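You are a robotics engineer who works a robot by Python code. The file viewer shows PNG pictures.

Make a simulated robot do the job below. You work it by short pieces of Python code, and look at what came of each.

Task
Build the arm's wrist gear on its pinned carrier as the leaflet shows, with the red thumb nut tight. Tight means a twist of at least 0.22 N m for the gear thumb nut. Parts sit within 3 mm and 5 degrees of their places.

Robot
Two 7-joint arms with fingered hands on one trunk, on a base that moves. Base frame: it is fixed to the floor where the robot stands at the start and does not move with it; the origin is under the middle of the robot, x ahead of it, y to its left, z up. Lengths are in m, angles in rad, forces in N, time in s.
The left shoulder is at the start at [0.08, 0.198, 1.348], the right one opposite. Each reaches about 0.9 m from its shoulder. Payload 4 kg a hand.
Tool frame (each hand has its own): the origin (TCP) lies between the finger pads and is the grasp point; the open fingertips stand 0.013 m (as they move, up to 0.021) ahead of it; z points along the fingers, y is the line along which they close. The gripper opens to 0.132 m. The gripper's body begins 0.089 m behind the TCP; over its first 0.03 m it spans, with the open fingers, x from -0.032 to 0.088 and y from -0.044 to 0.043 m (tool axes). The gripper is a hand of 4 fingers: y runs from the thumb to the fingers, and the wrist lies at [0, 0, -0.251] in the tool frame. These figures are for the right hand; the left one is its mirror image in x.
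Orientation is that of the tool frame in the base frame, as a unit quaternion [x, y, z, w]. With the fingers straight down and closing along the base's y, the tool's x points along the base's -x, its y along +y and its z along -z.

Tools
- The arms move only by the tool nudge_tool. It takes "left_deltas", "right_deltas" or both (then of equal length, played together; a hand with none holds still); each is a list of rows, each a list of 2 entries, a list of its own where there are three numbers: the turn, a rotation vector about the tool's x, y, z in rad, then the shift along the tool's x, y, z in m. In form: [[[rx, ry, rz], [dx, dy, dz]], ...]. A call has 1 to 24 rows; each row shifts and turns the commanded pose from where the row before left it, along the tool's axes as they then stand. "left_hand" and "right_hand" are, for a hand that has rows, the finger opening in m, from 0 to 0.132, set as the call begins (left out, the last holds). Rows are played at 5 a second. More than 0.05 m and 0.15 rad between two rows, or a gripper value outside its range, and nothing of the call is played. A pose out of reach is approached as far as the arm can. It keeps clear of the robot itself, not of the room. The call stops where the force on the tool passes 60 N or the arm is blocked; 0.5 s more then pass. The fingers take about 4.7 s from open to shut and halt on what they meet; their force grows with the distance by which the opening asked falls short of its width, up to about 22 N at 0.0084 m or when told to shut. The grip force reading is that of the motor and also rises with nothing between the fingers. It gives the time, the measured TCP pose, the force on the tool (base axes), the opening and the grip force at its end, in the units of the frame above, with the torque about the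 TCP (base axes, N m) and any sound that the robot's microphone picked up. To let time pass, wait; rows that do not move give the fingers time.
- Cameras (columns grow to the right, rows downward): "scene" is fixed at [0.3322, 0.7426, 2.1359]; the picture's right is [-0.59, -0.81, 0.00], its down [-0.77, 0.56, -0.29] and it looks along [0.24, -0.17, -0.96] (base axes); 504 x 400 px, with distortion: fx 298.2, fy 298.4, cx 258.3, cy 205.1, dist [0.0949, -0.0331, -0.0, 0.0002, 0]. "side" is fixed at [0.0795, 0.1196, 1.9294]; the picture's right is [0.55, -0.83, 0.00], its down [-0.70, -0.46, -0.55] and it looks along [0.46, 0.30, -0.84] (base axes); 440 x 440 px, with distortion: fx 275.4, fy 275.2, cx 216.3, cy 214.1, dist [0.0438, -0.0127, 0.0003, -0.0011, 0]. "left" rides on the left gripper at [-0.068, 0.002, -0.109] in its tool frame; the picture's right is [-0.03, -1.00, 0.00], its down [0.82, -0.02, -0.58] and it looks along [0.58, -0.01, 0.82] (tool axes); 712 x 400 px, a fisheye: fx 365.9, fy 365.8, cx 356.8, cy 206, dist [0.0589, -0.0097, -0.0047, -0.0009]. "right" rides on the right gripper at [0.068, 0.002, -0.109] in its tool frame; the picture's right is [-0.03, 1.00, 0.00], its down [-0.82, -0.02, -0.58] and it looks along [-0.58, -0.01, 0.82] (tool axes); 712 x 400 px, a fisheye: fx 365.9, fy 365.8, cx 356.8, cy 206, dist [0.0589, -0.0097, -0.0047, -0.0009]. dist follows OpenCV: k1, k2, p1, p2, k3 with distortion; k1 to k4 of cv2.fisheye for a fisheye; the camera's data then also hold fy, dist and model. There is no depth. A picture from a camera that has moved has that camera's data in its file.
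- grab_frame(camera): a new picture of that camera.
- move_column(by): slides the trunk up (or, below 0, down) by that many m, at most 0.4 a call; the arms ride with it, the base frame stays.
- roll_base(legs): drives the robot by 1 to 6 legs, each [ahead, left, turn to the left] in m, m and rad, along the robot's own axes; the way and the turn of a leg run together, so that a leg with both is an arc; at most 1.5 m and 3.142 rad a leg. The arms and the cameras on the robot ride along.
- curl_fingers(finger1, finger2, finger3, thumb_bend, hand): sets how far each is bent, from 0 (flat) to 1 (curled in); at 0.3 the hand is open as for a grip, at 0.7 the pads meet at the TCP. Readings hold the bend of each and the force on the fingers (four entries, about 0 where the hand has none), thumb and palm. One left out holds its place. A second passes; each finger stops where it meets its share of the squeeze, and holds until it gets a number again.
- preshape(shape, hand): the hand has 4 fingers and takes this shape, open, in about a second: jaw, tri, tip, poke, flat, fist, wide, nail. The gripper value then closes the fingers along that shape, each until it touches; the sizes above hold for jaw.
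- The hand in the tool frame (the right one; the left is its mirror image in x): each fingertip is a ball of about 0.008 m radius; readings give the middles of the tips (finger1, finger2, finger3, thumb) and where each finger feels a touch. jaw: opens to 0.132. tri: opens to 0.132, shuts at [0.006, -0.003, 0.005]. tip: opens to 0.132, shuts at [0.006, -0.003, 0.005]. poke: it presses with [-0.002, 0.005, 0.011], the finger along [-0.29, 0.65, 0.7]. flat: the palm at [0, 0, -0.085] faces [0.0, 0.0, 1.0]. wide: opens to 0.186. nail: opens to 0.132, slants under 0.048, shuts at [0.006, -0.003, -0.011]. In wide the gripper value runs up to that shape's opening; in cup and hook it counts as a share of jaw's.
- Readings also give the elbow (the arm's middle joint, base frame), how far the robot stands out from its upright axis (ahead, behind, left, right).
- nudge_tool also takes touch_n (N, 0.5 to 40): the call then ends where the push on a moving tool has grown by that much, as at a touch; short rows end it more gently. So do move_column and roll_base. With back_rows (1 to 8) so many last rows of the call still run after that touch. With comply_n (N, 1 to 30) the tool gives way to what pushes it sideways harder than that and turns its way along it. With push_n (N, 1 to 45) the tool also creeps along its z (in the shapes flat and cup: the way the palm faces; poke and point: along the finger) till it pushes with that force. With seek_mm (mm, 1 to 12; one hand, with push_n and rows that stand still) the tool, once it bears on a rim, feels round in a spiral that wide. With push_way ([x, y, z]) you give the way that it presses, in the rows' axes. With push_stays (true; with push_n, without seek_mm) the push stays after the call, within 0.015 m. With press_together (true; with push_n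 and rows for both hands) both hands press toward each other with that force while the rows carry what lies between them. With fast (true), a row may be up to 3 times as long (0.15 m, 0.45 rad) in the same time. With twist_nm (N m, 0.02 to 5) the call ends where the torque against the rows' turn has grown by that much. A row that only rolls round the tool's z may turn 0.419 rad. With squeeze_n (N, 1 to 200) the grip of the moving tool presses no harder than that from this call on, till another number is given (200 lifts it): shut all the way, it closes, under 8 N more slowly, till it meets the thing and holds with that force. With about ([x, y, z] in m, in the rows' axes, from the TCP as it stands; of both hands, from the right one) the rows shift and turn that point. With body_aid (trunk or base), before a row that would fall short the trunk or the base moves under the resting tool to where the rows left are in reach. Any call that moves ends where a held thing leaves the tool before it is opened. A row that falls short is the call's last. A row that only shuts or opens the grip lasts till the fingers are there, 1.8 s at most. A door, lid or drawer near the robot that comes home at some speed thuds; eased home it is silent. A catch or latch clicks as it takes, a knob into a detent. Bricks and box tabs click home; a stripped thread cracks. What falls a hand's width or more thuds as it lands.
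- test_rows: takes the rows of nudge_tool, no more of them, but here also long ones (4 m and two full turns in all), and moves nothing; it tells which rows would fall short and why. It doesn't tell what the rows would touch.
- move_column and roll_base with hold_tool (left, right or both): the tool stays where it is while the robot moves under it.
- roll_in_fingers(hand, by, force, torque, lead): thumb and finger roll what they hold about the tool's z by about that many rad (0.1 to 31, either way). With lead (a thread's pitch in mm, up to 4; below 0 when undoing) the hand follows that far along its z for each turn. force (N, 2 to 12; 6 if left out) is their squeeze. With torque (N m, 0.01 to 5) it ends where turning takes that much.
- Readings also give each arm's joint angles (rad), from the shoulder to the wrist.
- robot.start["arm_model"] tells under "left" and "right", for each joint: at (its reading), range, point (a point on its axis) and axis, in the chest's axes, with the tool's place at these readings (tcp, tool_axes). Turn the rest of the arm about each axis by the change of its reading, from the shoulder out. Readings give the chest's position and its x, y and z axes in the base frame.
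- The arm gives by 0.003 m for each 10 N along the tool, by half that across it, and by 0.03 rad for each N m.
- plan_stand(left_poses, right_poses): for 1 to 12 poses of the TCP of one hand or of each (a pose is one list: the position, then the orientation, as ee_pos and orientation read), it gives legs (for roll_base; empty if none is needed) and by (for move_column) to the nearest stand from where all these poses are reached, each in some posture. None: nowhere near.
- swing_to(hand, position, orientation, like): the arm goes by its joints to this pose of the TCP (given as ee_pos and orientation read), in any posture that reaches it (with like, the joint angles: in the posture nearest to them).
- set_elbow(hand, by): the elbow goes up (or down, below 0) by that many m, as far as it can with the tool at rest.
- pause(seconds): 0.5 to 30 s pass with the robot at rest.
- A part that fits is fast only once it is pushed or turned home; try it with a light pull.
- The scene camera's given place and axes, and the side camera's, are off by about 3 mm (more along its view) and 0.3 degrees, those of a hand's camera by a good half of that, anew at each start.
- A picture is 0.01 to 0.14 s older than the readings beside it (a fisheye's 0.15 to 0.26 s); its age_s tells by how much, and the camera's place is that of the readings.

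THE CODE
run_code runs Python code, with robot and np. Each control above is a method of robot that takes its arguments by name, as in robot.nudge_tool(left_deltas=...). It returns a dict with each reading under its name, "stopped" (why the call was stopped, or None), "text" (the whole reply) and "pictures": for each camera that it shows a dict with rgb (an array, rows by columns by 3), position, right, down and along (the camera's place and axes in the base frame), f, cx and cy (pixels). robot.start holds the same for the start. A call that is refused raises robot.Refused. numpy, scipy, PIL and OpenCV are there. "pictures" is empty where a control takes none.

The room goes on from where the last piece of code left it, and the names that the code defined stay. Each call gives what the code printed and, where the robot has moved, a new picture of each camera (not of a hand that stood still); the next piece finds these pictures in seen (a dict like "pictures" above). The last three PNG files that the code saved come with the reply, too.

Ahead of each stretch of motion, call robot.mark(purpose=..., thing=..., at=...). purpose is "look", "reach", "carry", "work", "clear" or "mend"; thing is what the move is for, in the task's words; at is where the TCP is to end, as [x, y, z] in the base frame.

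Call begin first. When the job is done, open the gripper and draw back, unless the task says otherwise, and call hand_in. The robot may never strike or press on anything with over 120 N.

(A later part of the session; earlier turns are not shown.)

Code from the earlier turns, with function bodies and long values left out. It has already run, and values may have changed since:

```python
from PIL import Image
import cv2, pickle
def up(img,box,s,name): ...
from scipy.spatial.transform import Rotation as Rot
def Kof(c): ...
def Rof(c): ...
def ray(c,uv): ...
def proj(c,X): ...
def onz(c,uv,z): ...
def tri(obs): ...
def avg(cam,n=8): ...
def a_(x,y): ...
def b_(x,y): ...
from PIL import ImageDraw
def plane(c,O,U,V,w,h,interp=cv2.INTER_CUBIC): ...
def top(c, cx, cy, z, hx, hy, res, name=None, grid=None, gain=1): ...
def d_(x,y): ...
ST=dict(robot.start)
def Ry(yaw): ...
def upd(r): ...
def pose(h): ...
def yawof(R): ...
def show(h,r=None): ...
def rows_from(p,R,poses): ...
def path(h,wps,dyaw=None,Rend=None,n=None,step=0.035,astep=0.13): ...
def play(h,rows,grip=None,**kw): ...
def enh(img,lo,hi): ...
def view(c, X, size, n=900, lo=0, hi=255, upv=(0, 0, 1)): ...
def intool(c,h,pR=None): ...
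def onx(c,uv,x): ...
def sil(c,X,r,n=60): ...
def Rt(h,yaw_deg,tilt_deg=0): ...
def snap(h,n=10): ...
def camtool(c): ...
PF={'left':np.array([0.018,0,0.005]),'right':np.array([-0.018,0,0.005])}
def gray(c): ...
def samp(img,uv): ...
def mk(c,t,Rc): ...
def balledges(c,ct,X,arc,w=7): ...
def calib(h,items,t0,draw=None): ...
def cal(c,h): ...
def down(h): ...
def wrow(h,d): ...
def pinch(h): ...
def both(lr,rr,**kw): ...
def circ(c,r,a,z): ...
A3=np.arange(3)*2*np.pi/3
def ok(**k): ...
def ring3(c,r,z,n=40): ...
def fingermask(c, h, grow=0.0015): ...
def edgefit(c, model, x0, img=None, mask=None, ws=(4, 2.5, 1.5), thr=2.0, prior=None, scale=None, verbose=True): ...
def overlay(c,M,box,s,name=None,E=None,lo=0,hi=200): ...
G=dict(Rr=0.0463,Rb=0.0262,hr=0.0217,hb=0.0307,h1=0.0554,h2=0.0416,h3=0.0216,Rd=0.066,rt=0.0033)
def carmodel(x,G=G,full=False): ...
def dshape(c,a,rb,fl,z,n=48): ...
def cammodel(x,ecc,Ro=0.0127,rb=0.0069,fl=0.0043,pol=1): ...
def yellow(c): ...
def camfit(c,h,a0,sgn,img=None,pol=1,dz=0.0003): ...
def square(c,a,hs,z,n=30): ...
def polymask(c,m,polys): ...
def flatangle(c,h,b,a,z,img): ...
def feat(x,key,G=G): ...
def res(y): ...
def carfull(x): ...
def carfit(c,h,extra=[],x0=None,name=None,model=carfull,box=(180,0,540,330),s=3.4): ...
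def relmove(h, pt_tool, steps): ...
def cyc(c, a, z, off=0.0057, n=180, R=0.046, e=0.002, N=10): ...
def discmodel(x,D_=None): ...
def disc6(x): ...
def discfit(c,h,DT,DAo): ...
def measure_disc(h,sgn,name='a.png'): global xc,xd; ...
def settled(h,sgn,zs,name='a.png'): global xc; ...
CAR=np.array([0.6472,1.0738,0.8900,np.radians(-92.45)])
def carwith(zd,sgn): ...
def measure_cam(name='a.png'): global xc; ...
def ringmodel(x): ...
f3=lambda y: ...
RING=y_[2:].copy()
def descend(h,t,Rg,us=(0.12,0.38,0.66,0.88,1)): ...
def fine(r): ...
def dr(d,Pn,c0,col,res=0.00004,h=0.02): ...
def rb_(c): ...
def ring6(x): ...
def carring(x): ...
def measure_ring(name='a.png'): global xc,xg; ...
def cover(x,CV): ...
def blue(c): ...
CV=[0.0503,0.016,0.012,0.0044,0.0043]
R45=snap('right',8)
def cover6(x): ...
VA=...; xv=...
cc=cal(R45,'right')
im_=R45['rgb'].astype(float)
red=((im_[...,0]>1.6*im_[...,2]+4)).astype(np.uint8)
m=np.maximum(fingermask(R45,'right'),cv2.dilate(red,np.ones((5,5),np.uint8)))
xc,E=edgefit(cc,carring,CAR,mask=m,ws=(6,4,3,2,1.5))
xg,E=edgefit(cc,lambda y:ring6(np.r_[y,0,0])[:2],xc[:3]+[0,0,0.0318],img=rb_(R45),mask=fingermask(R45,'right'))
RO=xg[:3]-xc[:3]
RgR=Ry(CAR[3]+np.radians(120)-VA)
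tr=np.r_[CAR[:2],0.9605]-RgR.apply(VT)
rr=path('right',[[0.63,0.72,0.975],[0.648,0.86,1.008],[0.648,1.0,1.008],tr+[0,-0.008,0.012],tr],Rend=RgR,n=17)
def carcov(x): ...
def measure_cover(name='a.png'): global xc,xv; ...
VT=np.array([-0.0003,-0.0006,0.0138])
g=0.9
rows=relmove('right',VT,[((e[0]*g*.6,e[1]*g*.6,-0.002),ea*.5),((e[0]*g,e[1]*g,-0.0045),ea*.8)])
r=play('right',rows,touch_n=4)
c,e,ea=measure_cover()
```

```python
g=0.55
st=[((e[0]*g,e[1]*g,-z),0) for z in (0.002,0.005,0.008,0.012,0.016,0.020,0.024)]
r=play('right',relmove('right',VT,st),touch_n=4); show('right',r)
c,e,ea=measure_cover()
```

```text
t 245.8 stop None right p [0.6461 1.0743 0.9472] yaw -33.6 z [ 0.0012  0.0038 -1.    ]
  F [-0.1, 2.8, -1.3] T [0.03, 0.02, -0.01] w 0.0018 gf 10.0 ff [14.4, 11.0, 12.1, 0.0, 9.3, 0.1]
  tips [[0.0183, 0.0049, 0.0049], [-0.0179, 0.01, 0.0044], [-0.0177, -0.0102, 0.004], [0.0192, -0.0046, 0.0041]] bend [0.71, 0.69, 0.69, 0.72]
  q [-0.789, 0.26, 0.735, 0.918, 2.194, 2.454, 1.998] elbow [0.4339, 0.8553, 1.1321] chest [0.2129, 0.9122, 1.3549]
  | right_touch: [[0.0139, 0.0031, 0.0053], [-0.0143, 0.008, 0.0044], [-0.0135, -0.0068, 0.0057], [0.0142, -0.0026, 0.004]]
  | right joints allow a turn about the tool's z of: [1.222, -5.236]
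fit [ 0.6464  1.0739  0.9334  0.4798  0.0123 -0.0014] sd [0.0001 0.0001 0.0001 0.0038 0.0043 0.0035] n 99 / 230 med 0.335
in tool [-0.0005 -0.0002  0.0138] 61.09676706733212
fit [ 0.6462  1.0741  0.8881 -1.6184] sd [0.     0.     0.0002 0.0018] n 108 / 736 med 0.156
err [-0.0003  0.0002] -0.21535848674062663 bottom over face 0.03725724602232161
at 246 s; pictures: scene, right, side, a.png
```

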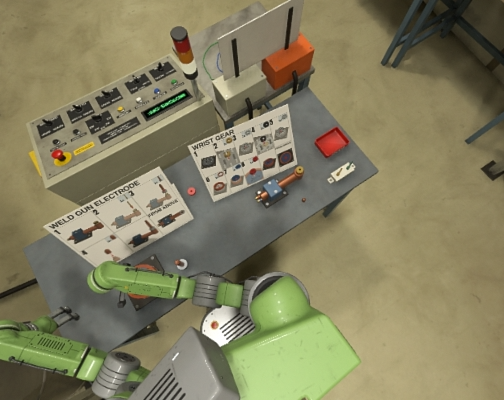

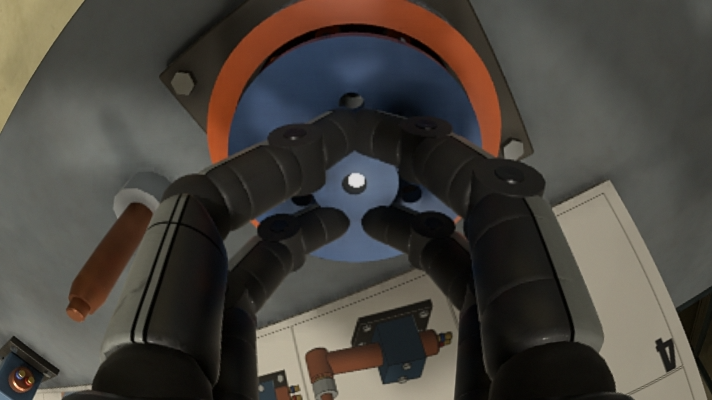

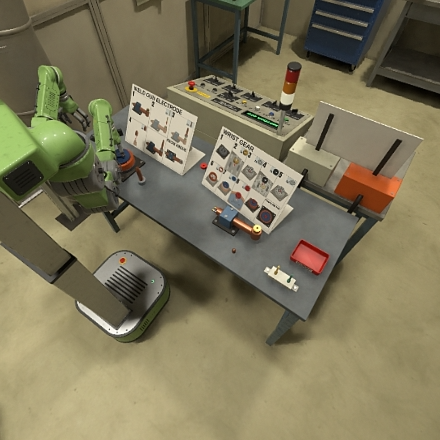

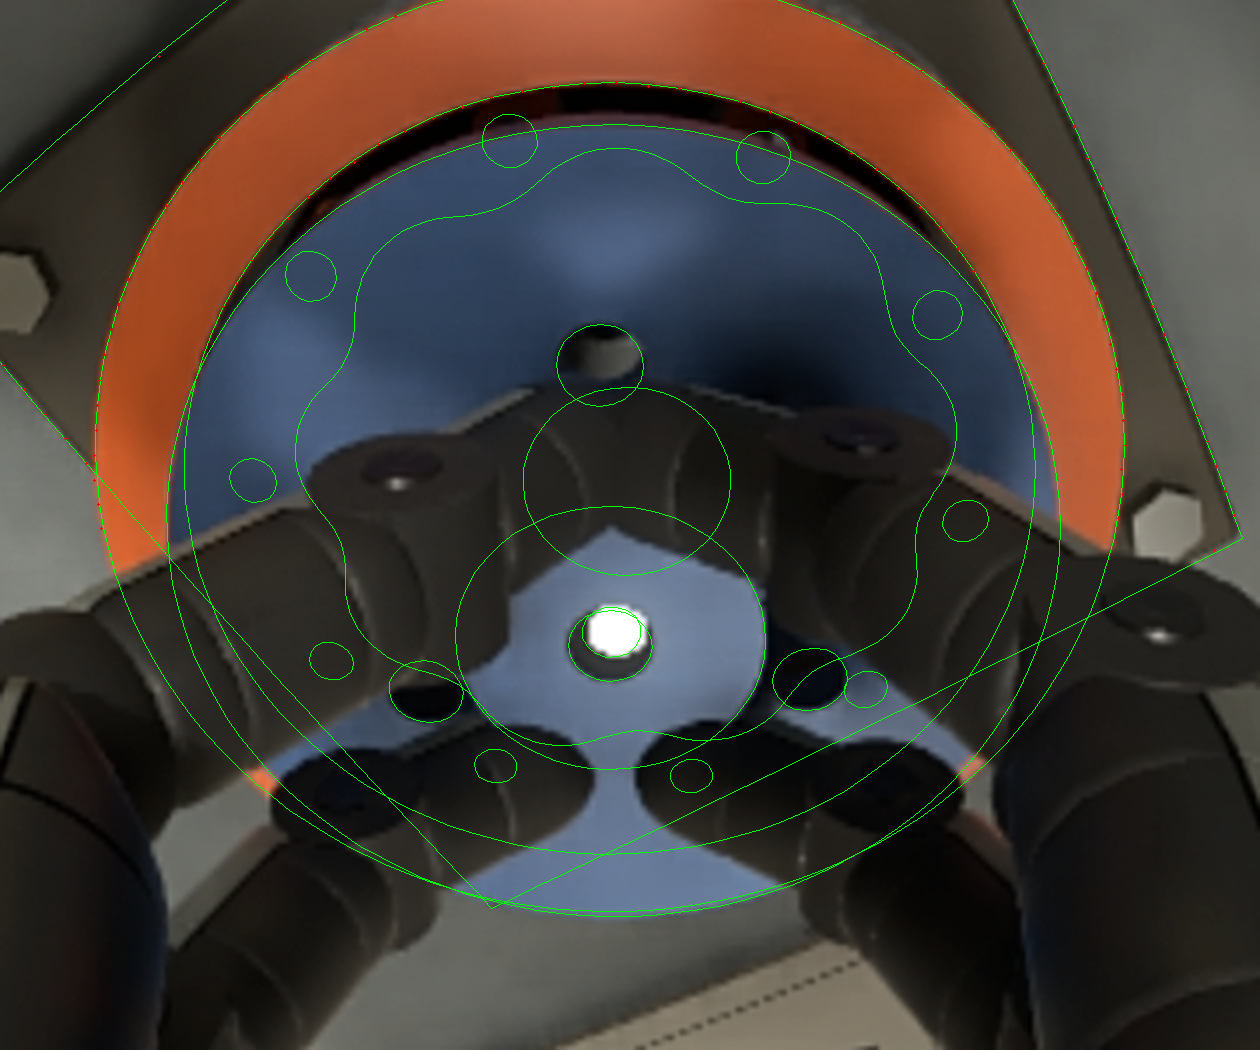

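```python
st=[((0,0.0004,-z),-0.1) for z in (0.003,0.005,0.007,0.009,0.012,0.014,0.016,0.018,0.020)]
r=play('right',relmove('right',VT,st),touch_n=5); show('right',r)
c,e,ea=measure_cover()
```

```text
t 246.8 stop stopped in row 3 (right hand): the force on the tool changed by as much as was asked; the commanded pose now lies on the row's line, as far along as the tool got right p [0.6473 1.0742 0.9454] yaw -33.6 z [ 0.0012  0.0038 -1.    ]
  F [0.8, 3.7, -2.2] T [0.02, 0.0, 0.0] w 0.0017 gf 9.9 ff [14.7, 10.9, 12.4, 0.0, 9.4, 0.0]
  tips [[0.0183, 0.0049, 0.0049], [-0.018, 0.0099, 0.0035], [-0.0177, -0.0102, 0.004], [0.0192, -0.0046, 0.0041]] bend [0.71, 0.7, 0.69, 0.72]
  q [-0.789, 0.26, 0.73, 0.922, 2.197, 2.449, 2.002] elbow [0.4315, 0.8568, 1.131] chest [0.2131, 0.9122, 1.3549]
  | right_touch: [[0.0142, 0.0029, 0.0056], [-0.014, 0.0081, 0.0035], [-0.0132, -0.0082, 0.0056], [0.0141, -0.0019, 0.004]]
  | right joints allow a turn about the tool's z of: [1.047, -5.236]
  | stopped in row 3 (right hand): the force on the tool changed by as much as was asked; the commanded pose now lies on the row's line, as far along as the tool got
fit [ 0.6476  1.0736  0.9311  0.4778  0.0044 -0.0101] sd [0.0001 0.0001 0.0002 0.0026 0.0041 0.0032] n 105 / 230 med 0.26
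in tool [-0.0006 -0.0004  0.0143] 60.985712225446434
fit [ 0.6471  1.0739  0.8915 -1.6215] sd [0.     0.     0.0001 0.0032] n 121 / 736 med 0.195
err [-0.0005  0.0002] -0.2858083873589976 bottom over face 0.031678878684921585
at 247 s; pictures: scene, side, a.png
```

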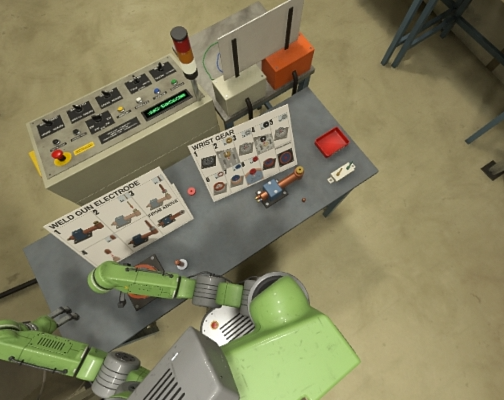

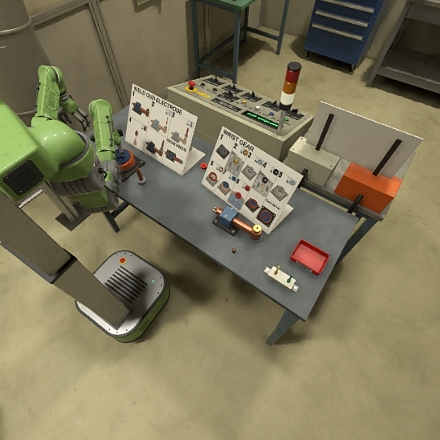

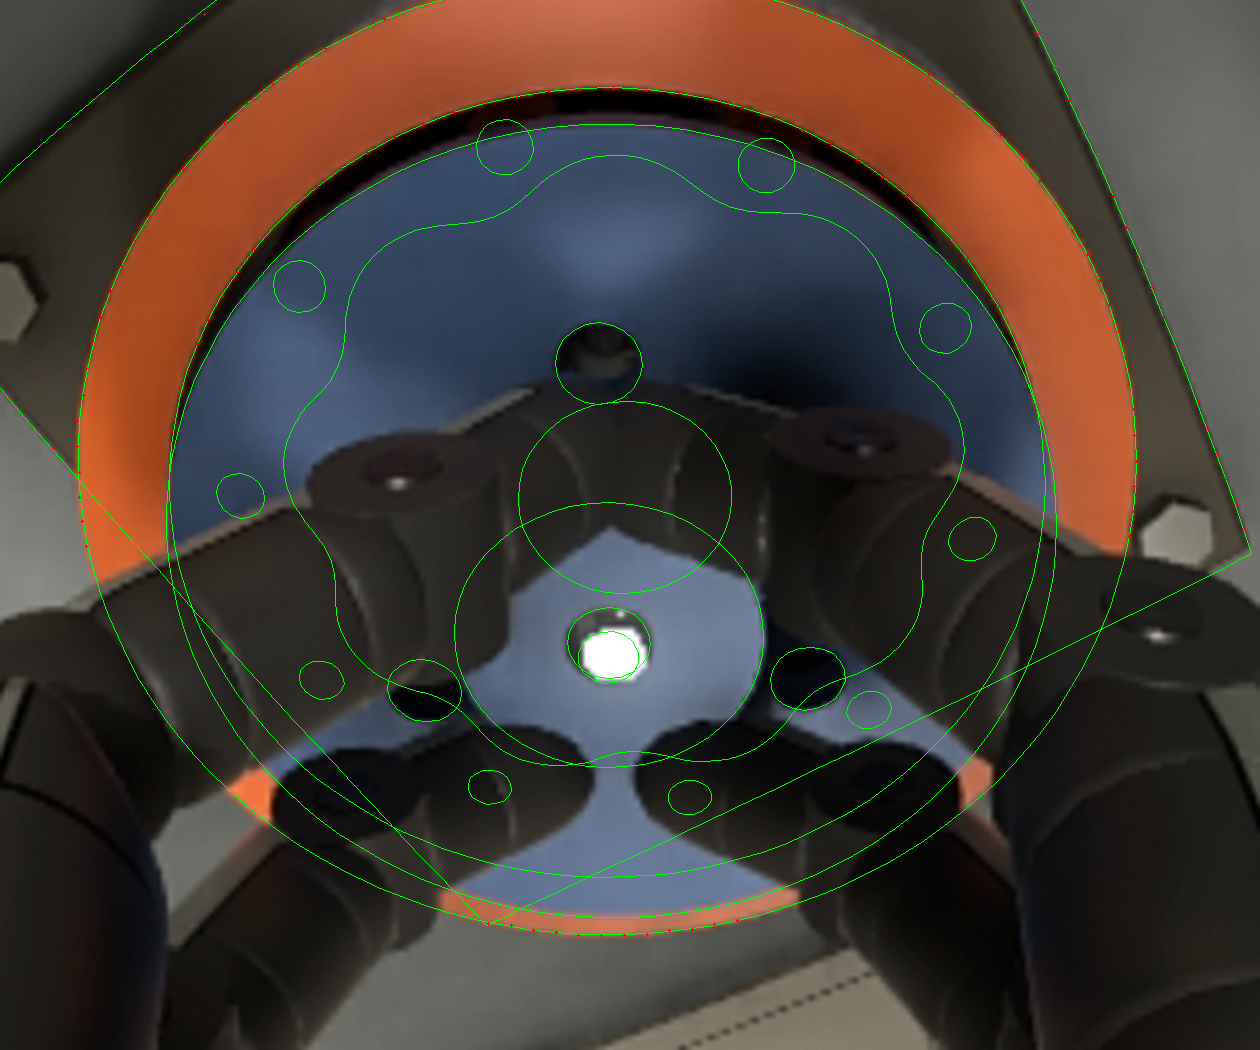

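```python
print(PF, RING, RO)
c=snap('right',30); cc=cal(c,'right')
im=c['rgb'][80:125,328:373].astype(float)
im=cv2.resize(im,None,fx=20,fy=20,interpolation=cv2.INTER_CUBIC)
Image.fromarray(np.clip((im/90)**0.7*255,0,255).astype(np.uint8)).save('a.png')
im=c['rgb'][160:225,280:435].astype(float)
im=cv2.resize(im,None,fx=8,fy=8,interpolation=cv2.INTER_CUBIC)
Image.fromarray(np.clip((np.clip(im,0,None)/90)**0.7*255,0,255).astype(np.uint8)).save('b.png')
```

```text
{'left': array([0.018, 0.   , 0.005]), 'right': array([-0.018,  0.   ,  0.005])} [0.0318 0.0637 0.0523] [ 0.     -0.0004  0.03  ]
at 247 s; pictures: a.png, b.png
```

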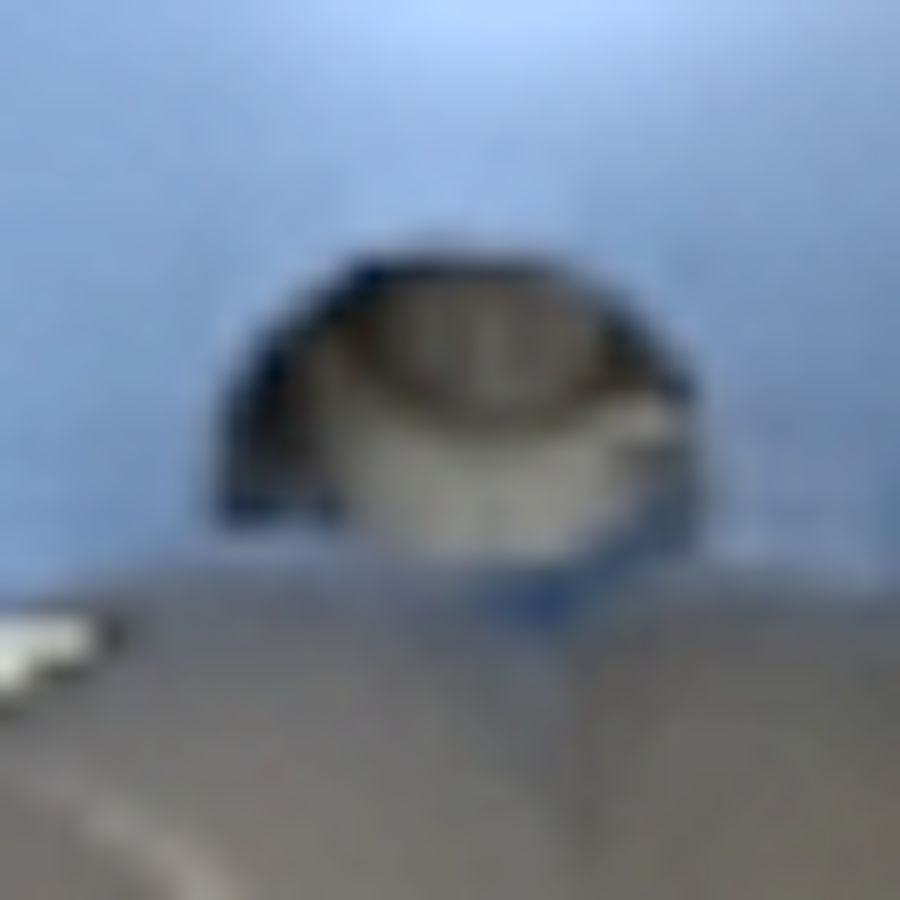

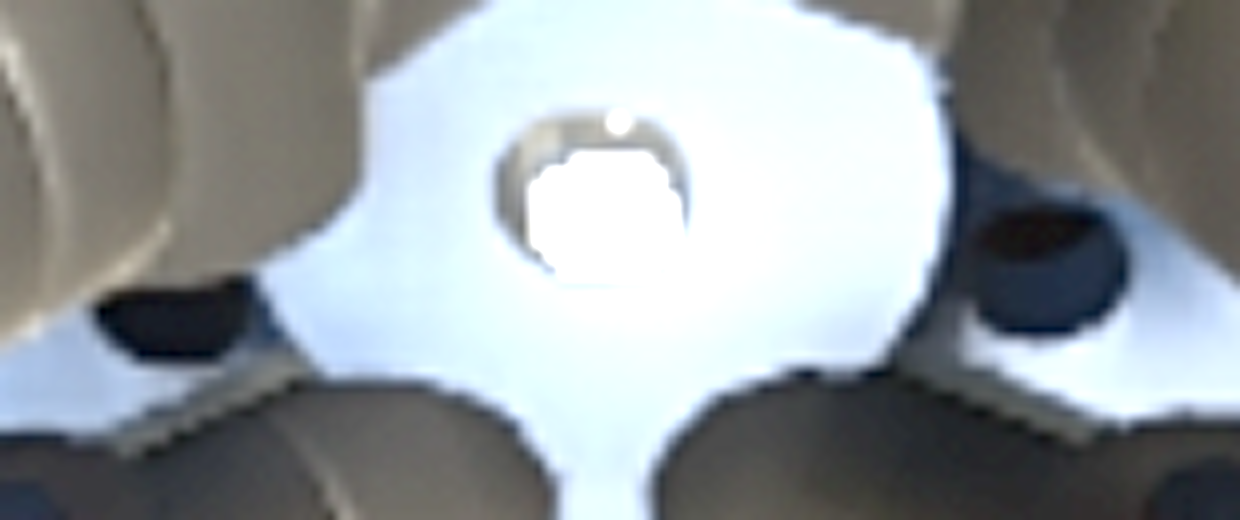

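```python
print(G, A3)
M=[(ring3(q,0.0035,xc[2]+0.031,30),0) for q in circ(xc[:2],0.026,xc[3]+A3,0)]+[(ring3(q,0.0044,xv[2]-dz,30),0) for dz in (0,0.008) for q in circ(xv[:2],0.026,xv[3]+A3,0)]
c2=dict(cc); c2['rgb']=np.clip((cc['rgb']/110.)**0.7*255,0,255).astype(np.uint8)
overlay(c2,M,(328,80,373,125),20,'a.png',None)
overlay(c2,M,(280,160,435,225),8,'b.png',None)
overlay(c2,[],(200,0,520,280),4,'c.png',None)
```

```text
{'Rr': 0.046, 'Rb': 0.026, 'hr': 0.022, 'hb': np.float64(0.03085548851500556), 'h1': np.float64(0.05514410645926318), 'h2': 0.0416, 'h3': 0.0216, 'Rd': 0.0651, 'rt': 0.0031, 'Bs': np.float64(0.09450888644932647), 'hB': np.float64(-0.013132967583120046), 'hs': 0.0799, 'hP': -0.0191} [0.     2.0944 4.1888]
at 247 s; pictures: a.png, b.png, c.png
```

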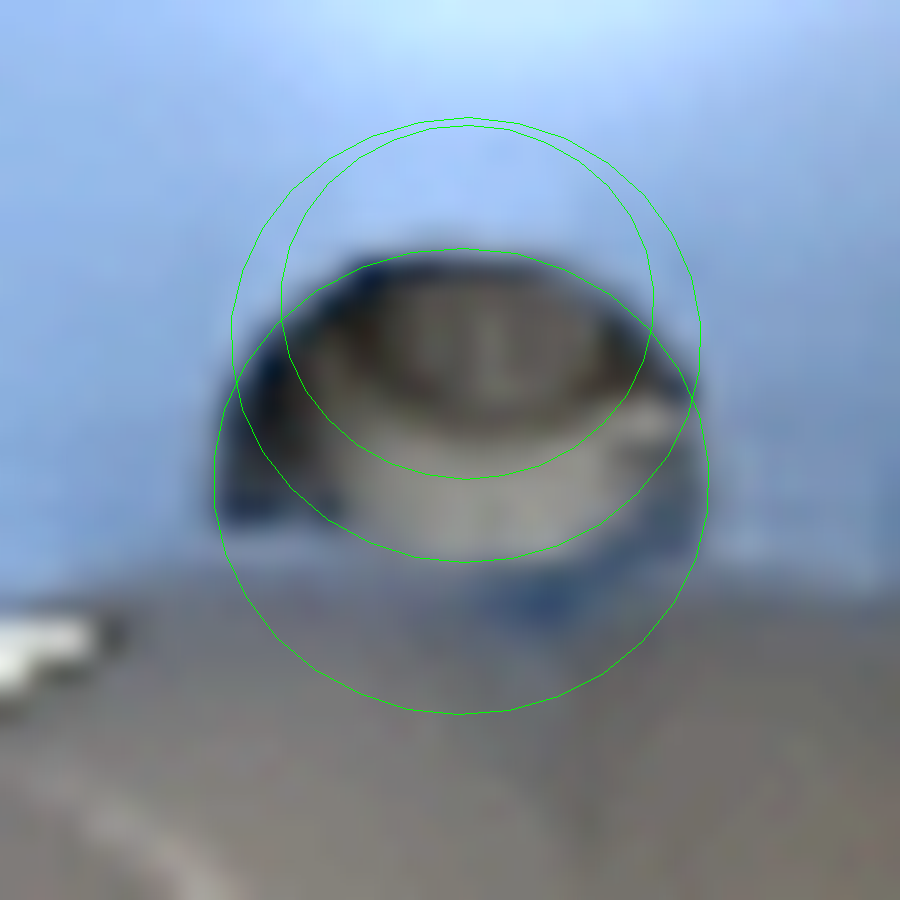

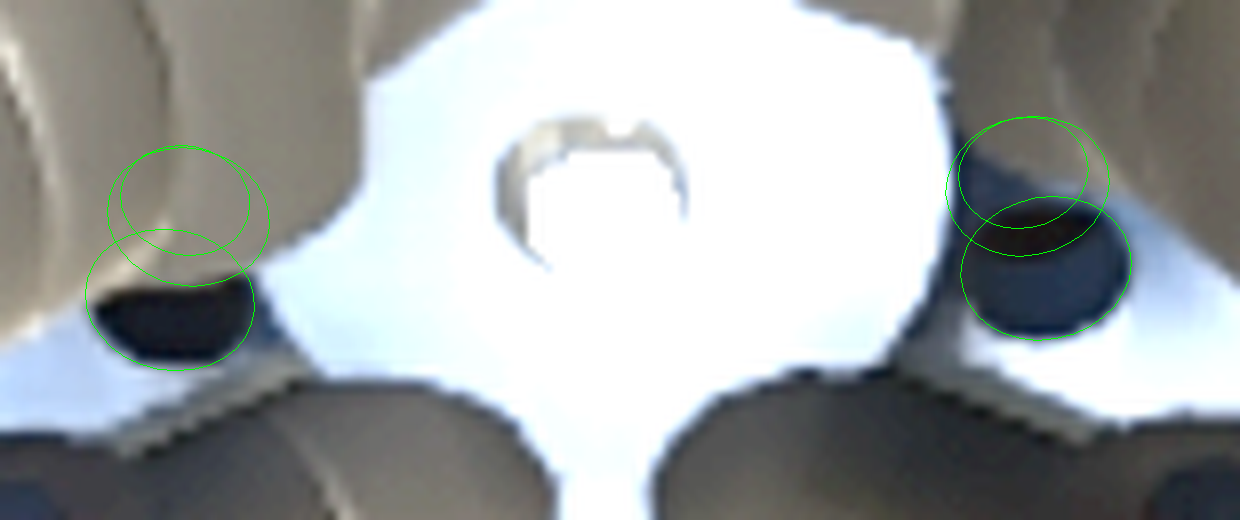

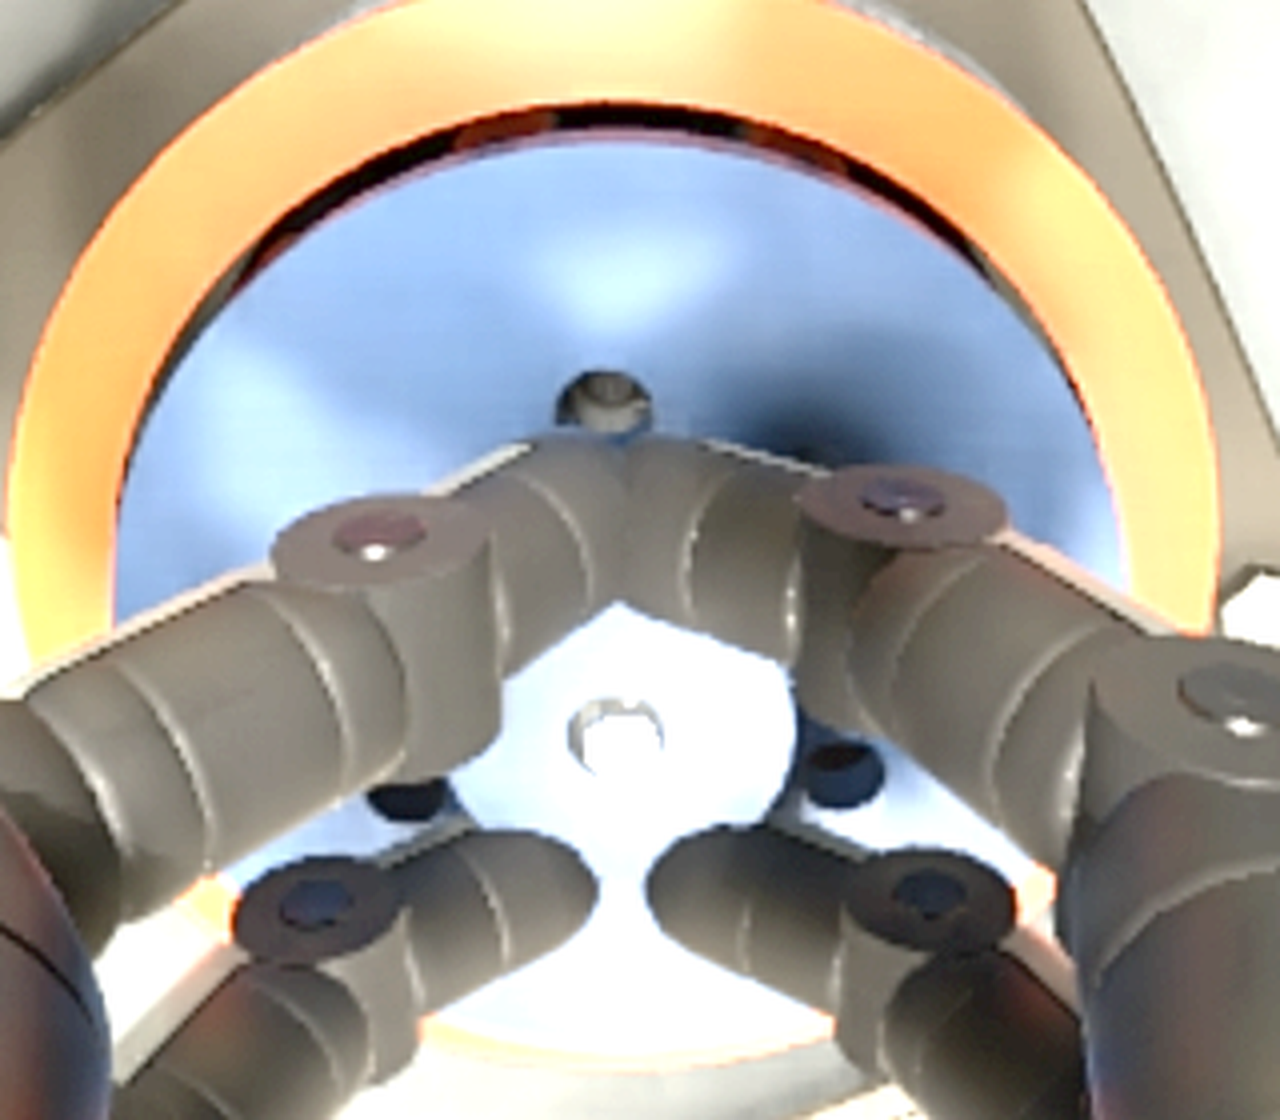

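```python
st=[((0.0001,0.0008,-z),0) for z in (0.0005,0.002,0.004,0.006,0.008,0.010,0.012,0.014,0.016)]
r=play('right',relmove('right',VT,st),touch_n=7); show('right',r)
c,e,ea=measure_cover()
```

```text
t 249.3 stop stopped in row 9 (right hand): the force on the tool changed by as much as was asked; the commanded pose now lies on the row's line, as far along as the tool got right p [0.6472 1.0745 0.9346] yaw -33.6 z [ 0.0031  0.0033 -1.    ]
  F [0.7, 0.8, 0.2] T [0.04, 0.04, 0.03] w 0.0017 gf 9.4 ff [14.4, 10.2, 13.4, 0.0, 9.7, 0.1]
  tips [[0.0183, 0.0049, 0.0049], [-0.018, 0.0099, 0.0035], [-0.0177, -0.0102, 0.004], [0.0192, -0.0046, 0.0041]] bend [0.71, 0.7, 0.69, 0.72]
  q [-0.789, 0.269, 0.688, 0.932, 2.227, 2.409, 2.032] elbow [0.4321, 0.8572, 1.1247] chest [0.2126, 0.9119, 1.3549]
  | right_touch: [[0.0147, 0.0033, 0.0051], [-0.0139, 0.009, 0.0037], [-0.0139, -0.008, 0.0048], [0.015, -0.0021, 0.0031]]
  | right joints allow a turn about the tool's z of: [1.047, -5.236]
  | stopped in row 9 (right hand): the force on the tool changed by as much as was asked; the commanded pose now lies on the row's line, as far along as the tool got
fit [ 0.6473  1.0737  0.9208  0.4787 -0.0038 -0.0021] sd [0.     0.     0.0001 0.0028 0.0035 0.0035] n 111 / 230 med 0.23
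in tool [-0.0005 -0.0006  0.0138] 61.03669296404691
fit [ 0.647   1.0739  0.8914 -1.6232] sd [0.     0.     0.0001 0.0022] n 133 / 736 med 0.204
err [-0.0004  0.0002] -0.43410122242521254 bottom over face 0.021416038229367773
at 249 s; pictures: scene, right, side, a.png
```

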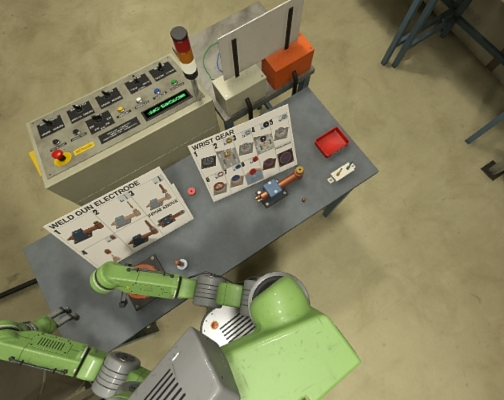

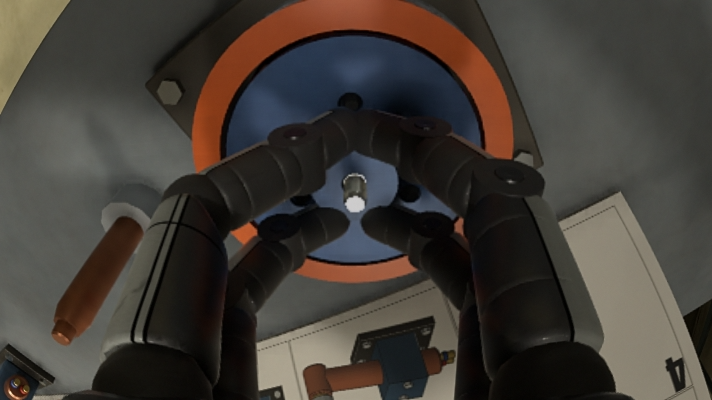

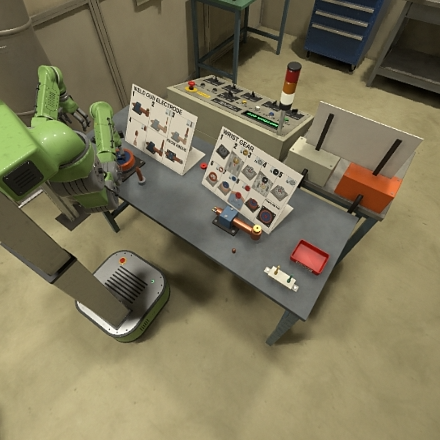

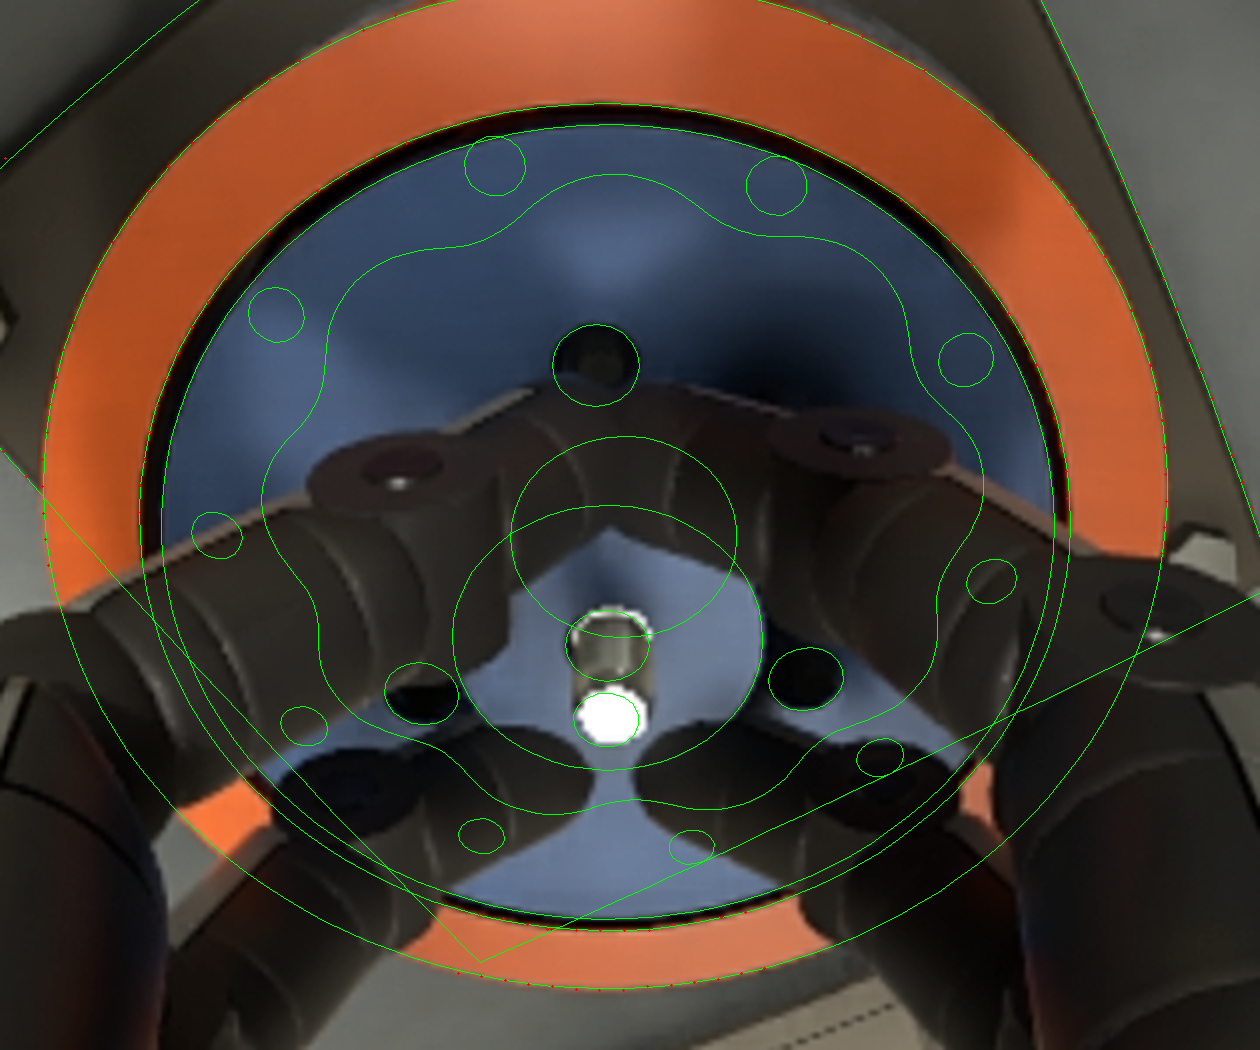

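```python
cSeat=c; pSeat=pose('right'); xSeat=xc.copy()
cs=avg('scene',16); cd=avg('side',16); cl=avg('left',4)
am=robot.start['arm_model']['right']; print(am)
p,R=pose('right')
def both_views(X,size,n=700,pts=None):
    ims=[]
    for cam in (cs,cd):
        im,to,back=view(cam,X,size,n)
        if pts is not None:
            d=ImageDraw.Draw(im)
            for P,col in pts: d.line([tuple(u) for u in to(P)],fill=col)
        ims.append(np.array(im))
    return Image.fromarray(np.hstack(ims))
ax=lambda z:[(np.array([p+R.apply([0,0,z]),p+R.apply([0.088,0,z])]),(255,0,0)),(np.array([p+R.apply([0,0,z]),p+R.apply([0,0.05,z])]),(0,255,255))]
both_views(p+[0,0,0.14],0.4,pts=ax(-0.109)+ax(-0.16)).save('a.png')
both_views([0.868,0.718,0.95],0.45).save('b.png')
Image.fromarray(cl['rgb']).save('c.png')
```

```text
{'at': [-0.04259, -0.67736, 1.64672, 1.09118, 1.84673, 2.86007, 0.31852], 'range': [[-1.8675, 1.8675], [-1.15192, 2.16421], [-0.45379, 1.65806], [0.03491, 2.56563], [-2.86234, 2.86234], [-2.86234, 2.86234], [-3.00197, 3.00197]], 'point': [[0.0781, -0.1976, 0.1003], [0.0782, -0.1976, 0.0002], [-0.0268, -0.202, -0.1308], [0.132, -0.1953, -0.1959], [0.235, -0.1909, -0.1816], [0.4178, -0.1831, -0.0837], [0.4179, -0.1831, -0.1537]], 'axis': [[0.0013, 0.0, -1.0], [0.0425, -0.9991, 0.0], [0.0425, -0.9991, 0.0], [0.0425, -0.9991, 0.0], [0.881, 0.0375, 0.4716], [0.8232, 0.2712, -0.4988], [0.0017, 0.0, -1.0]], 'slides': [False, False, False, False, False, False, False], 'tcp': [0.4182, -0.1831, -0.3351], 'tool_axes': [[-1.0, 0.0, -0.0017], [0.0, 1.0, 0.0], [0.0017, 0.0, -1.0]]}
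at 249 s; pictures: a.png, b.png, c.png
```

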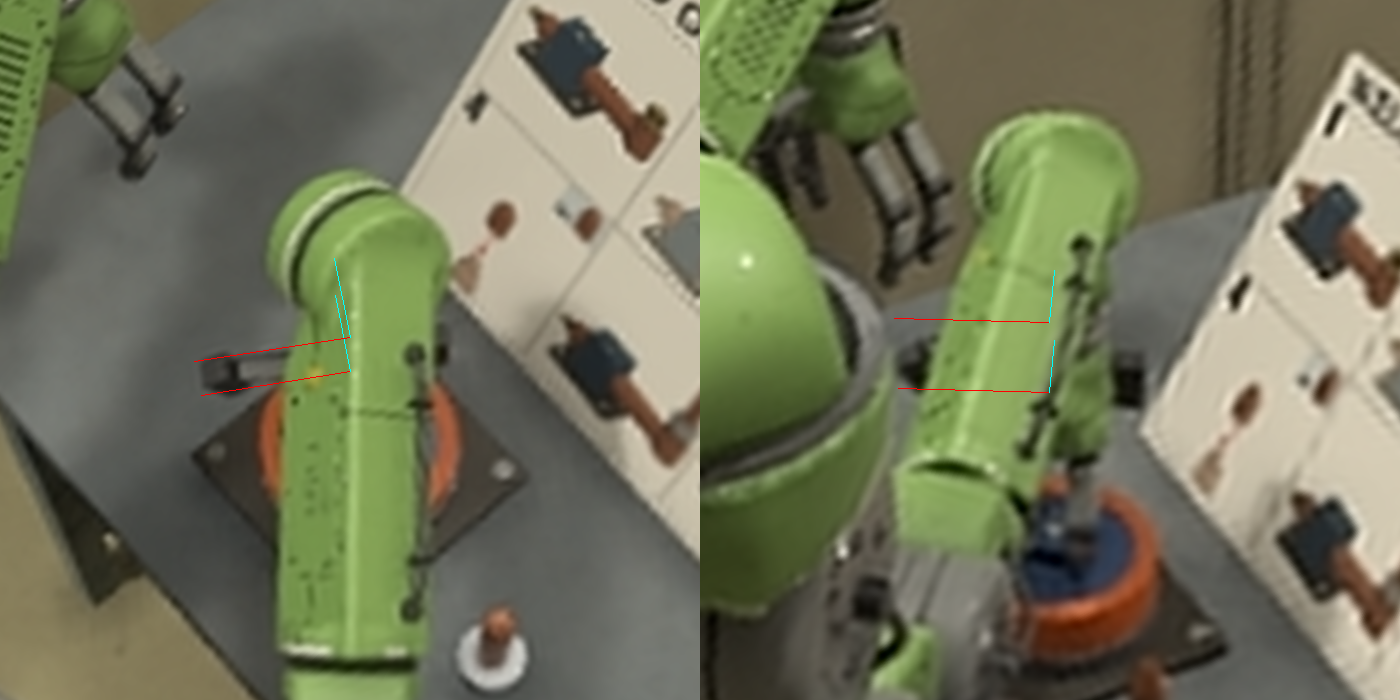

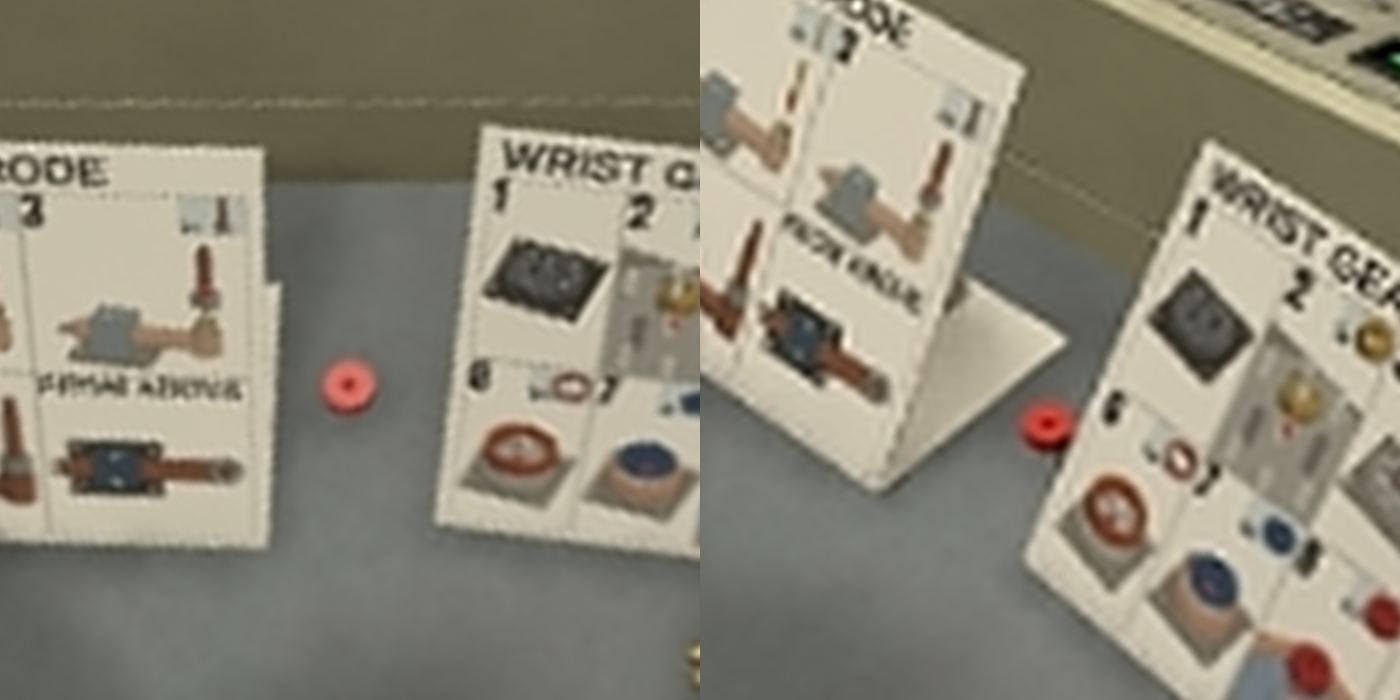

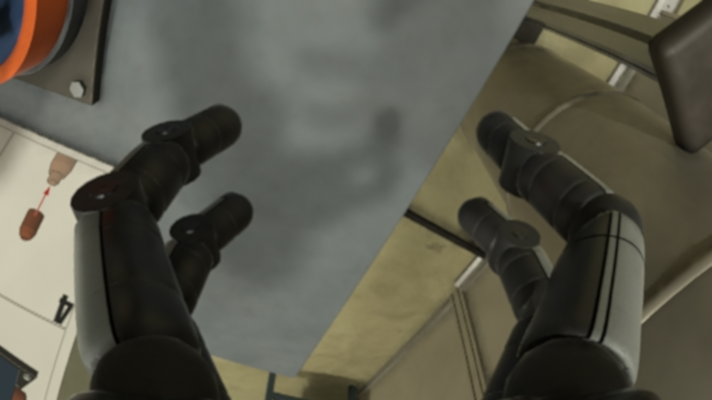

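```python
def fk(h,q,chest=None,axes=None):
    am=robot.start['arm_model'][h]; P=np.array(am['point'],float);A=np.array(am['axis'],float);t=np.array(am['tcp'],float);T=np.array(am['tool_axes'],float)
    A/=np.linalg.norm(A,axis=1)[:,None]
    for i in range(7):
        Rq=Rot.from_rotvec(A[i]*(q[i]-am['at'][i])); o=P[i].copy()
        if i<6: P[i+1:]=o+Rq.apply(P[i+1:]-o);A[i+1:]=Rq.apply(A[i+1:])
        t=o+Rq.apply(t-o);T=Rq.apply(T)
    C=np.array(ST['chest axes'] if axes is None else axes);c0=np.array(ST['chest position'] if chest is None else chest)
    return P@C+c0,A@C,t@C+c0,T@C
for h in('right','left'):
    P,A,t,T=fk(h,ST[h+'_joint angles']); print(P,A,t,T,pose(h)[0])
def cyl(o,a,r,s0,s1,n=40):
    u=np.cross(a,[0.3,0.2,1]);u/=np.linalg.norm(u);v=np.cross(a,u);th=np.linspace(0,2*np.pi,n)
    return [o+a*s+r*(np.cos(th)[:,None]*u+np.sin(th)[:,None]*v) for s in (s0,s1)]
for h,nm in(('right','a.png'),('left','b.png')):
    P,A,t,T=fk(h,ST[h+'_joint angles']); d=pose(h)[0]-t; P=P+d
    pts=[(q,(255,0,0)) for q in cyl(P[5],A[5],0.04,0.0,0.04)]+[(np.array([P[5],P[5]+A[5]*0.06]),(255,255,0)),(np.array([P[4],P[5],t+d]),(0,255,255))]+[(q,(255,0,255)) for q in cyl(P[6],A[6],0.035,0.0,0.043)]
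    both_views(P[5]-[0,0,0.05],0.3,pts=pts).save(nm)
```

```text
[[0.2914 0.7147 1.4554]
 [0.2913 0.7145 1.3553]
 [0.3225 0.746  1.1933]
 [0.4336 0.8582 1.1258]
 [0.5067 0.9323 1.1219]
 [0.6452 1.0726 1.1866]
 [0.6453 1.0728 1.1166]] [[-0.0007 -0.0019 -1.    ]
 [ 0.7114 -0.7028  0.0008]
 [ 0.7114 -0.7028  0.0008]
 [ 0.7114 -0.7028  0.0008]
 [ 0.6677  0.6763  0.3112]
 [ 0.1085  0.8611 -0.4968]
 [ 0.0021  0.0037 -1.    ]] [0.6457 1.0735 0.9352] [[-0.8334  0.5527  0.0003]
 [ 0.5527  0.8334  0.0043]
 [ 0.0021  0.0037 -1.    ]] [0.6472 1.0745 0.9346]
[[0.2904 1.1098 1.4547]
 [0.2903 1.1096 1.3546]
 [0.2563 1.0873 1.1917]
 [0.3989 1.1796 1.1664]
 [0.4862 1.2361 1.1706]
 [0.6469 1.3403 1.2504]
 [0.6473 1.3401 1.1804]] [[ 0.0007  0.0019  1.    ]
 [ 0.5434 -0.8395  0.0012]
 [ 0.5434 -0.8395  0.0012]
 [ 0.5434 -0.8395  0.0012]
 [-0.7747 -0.502  -0.3844]
 [-0.8685 -0.0346  0.4944]
 [-0.0068  0.0034  1.    ]] [0.6486 1.3395 0.999 ] [[ 0.9408  0.339   0.0052]
 [ 0.3391 -0.9408  0.0055]
 [ 0.0068 -0.0034 -1.    ]] [0.6499 1.3396 0.9986]
at 249 s; pictures: a.png, b.png
```

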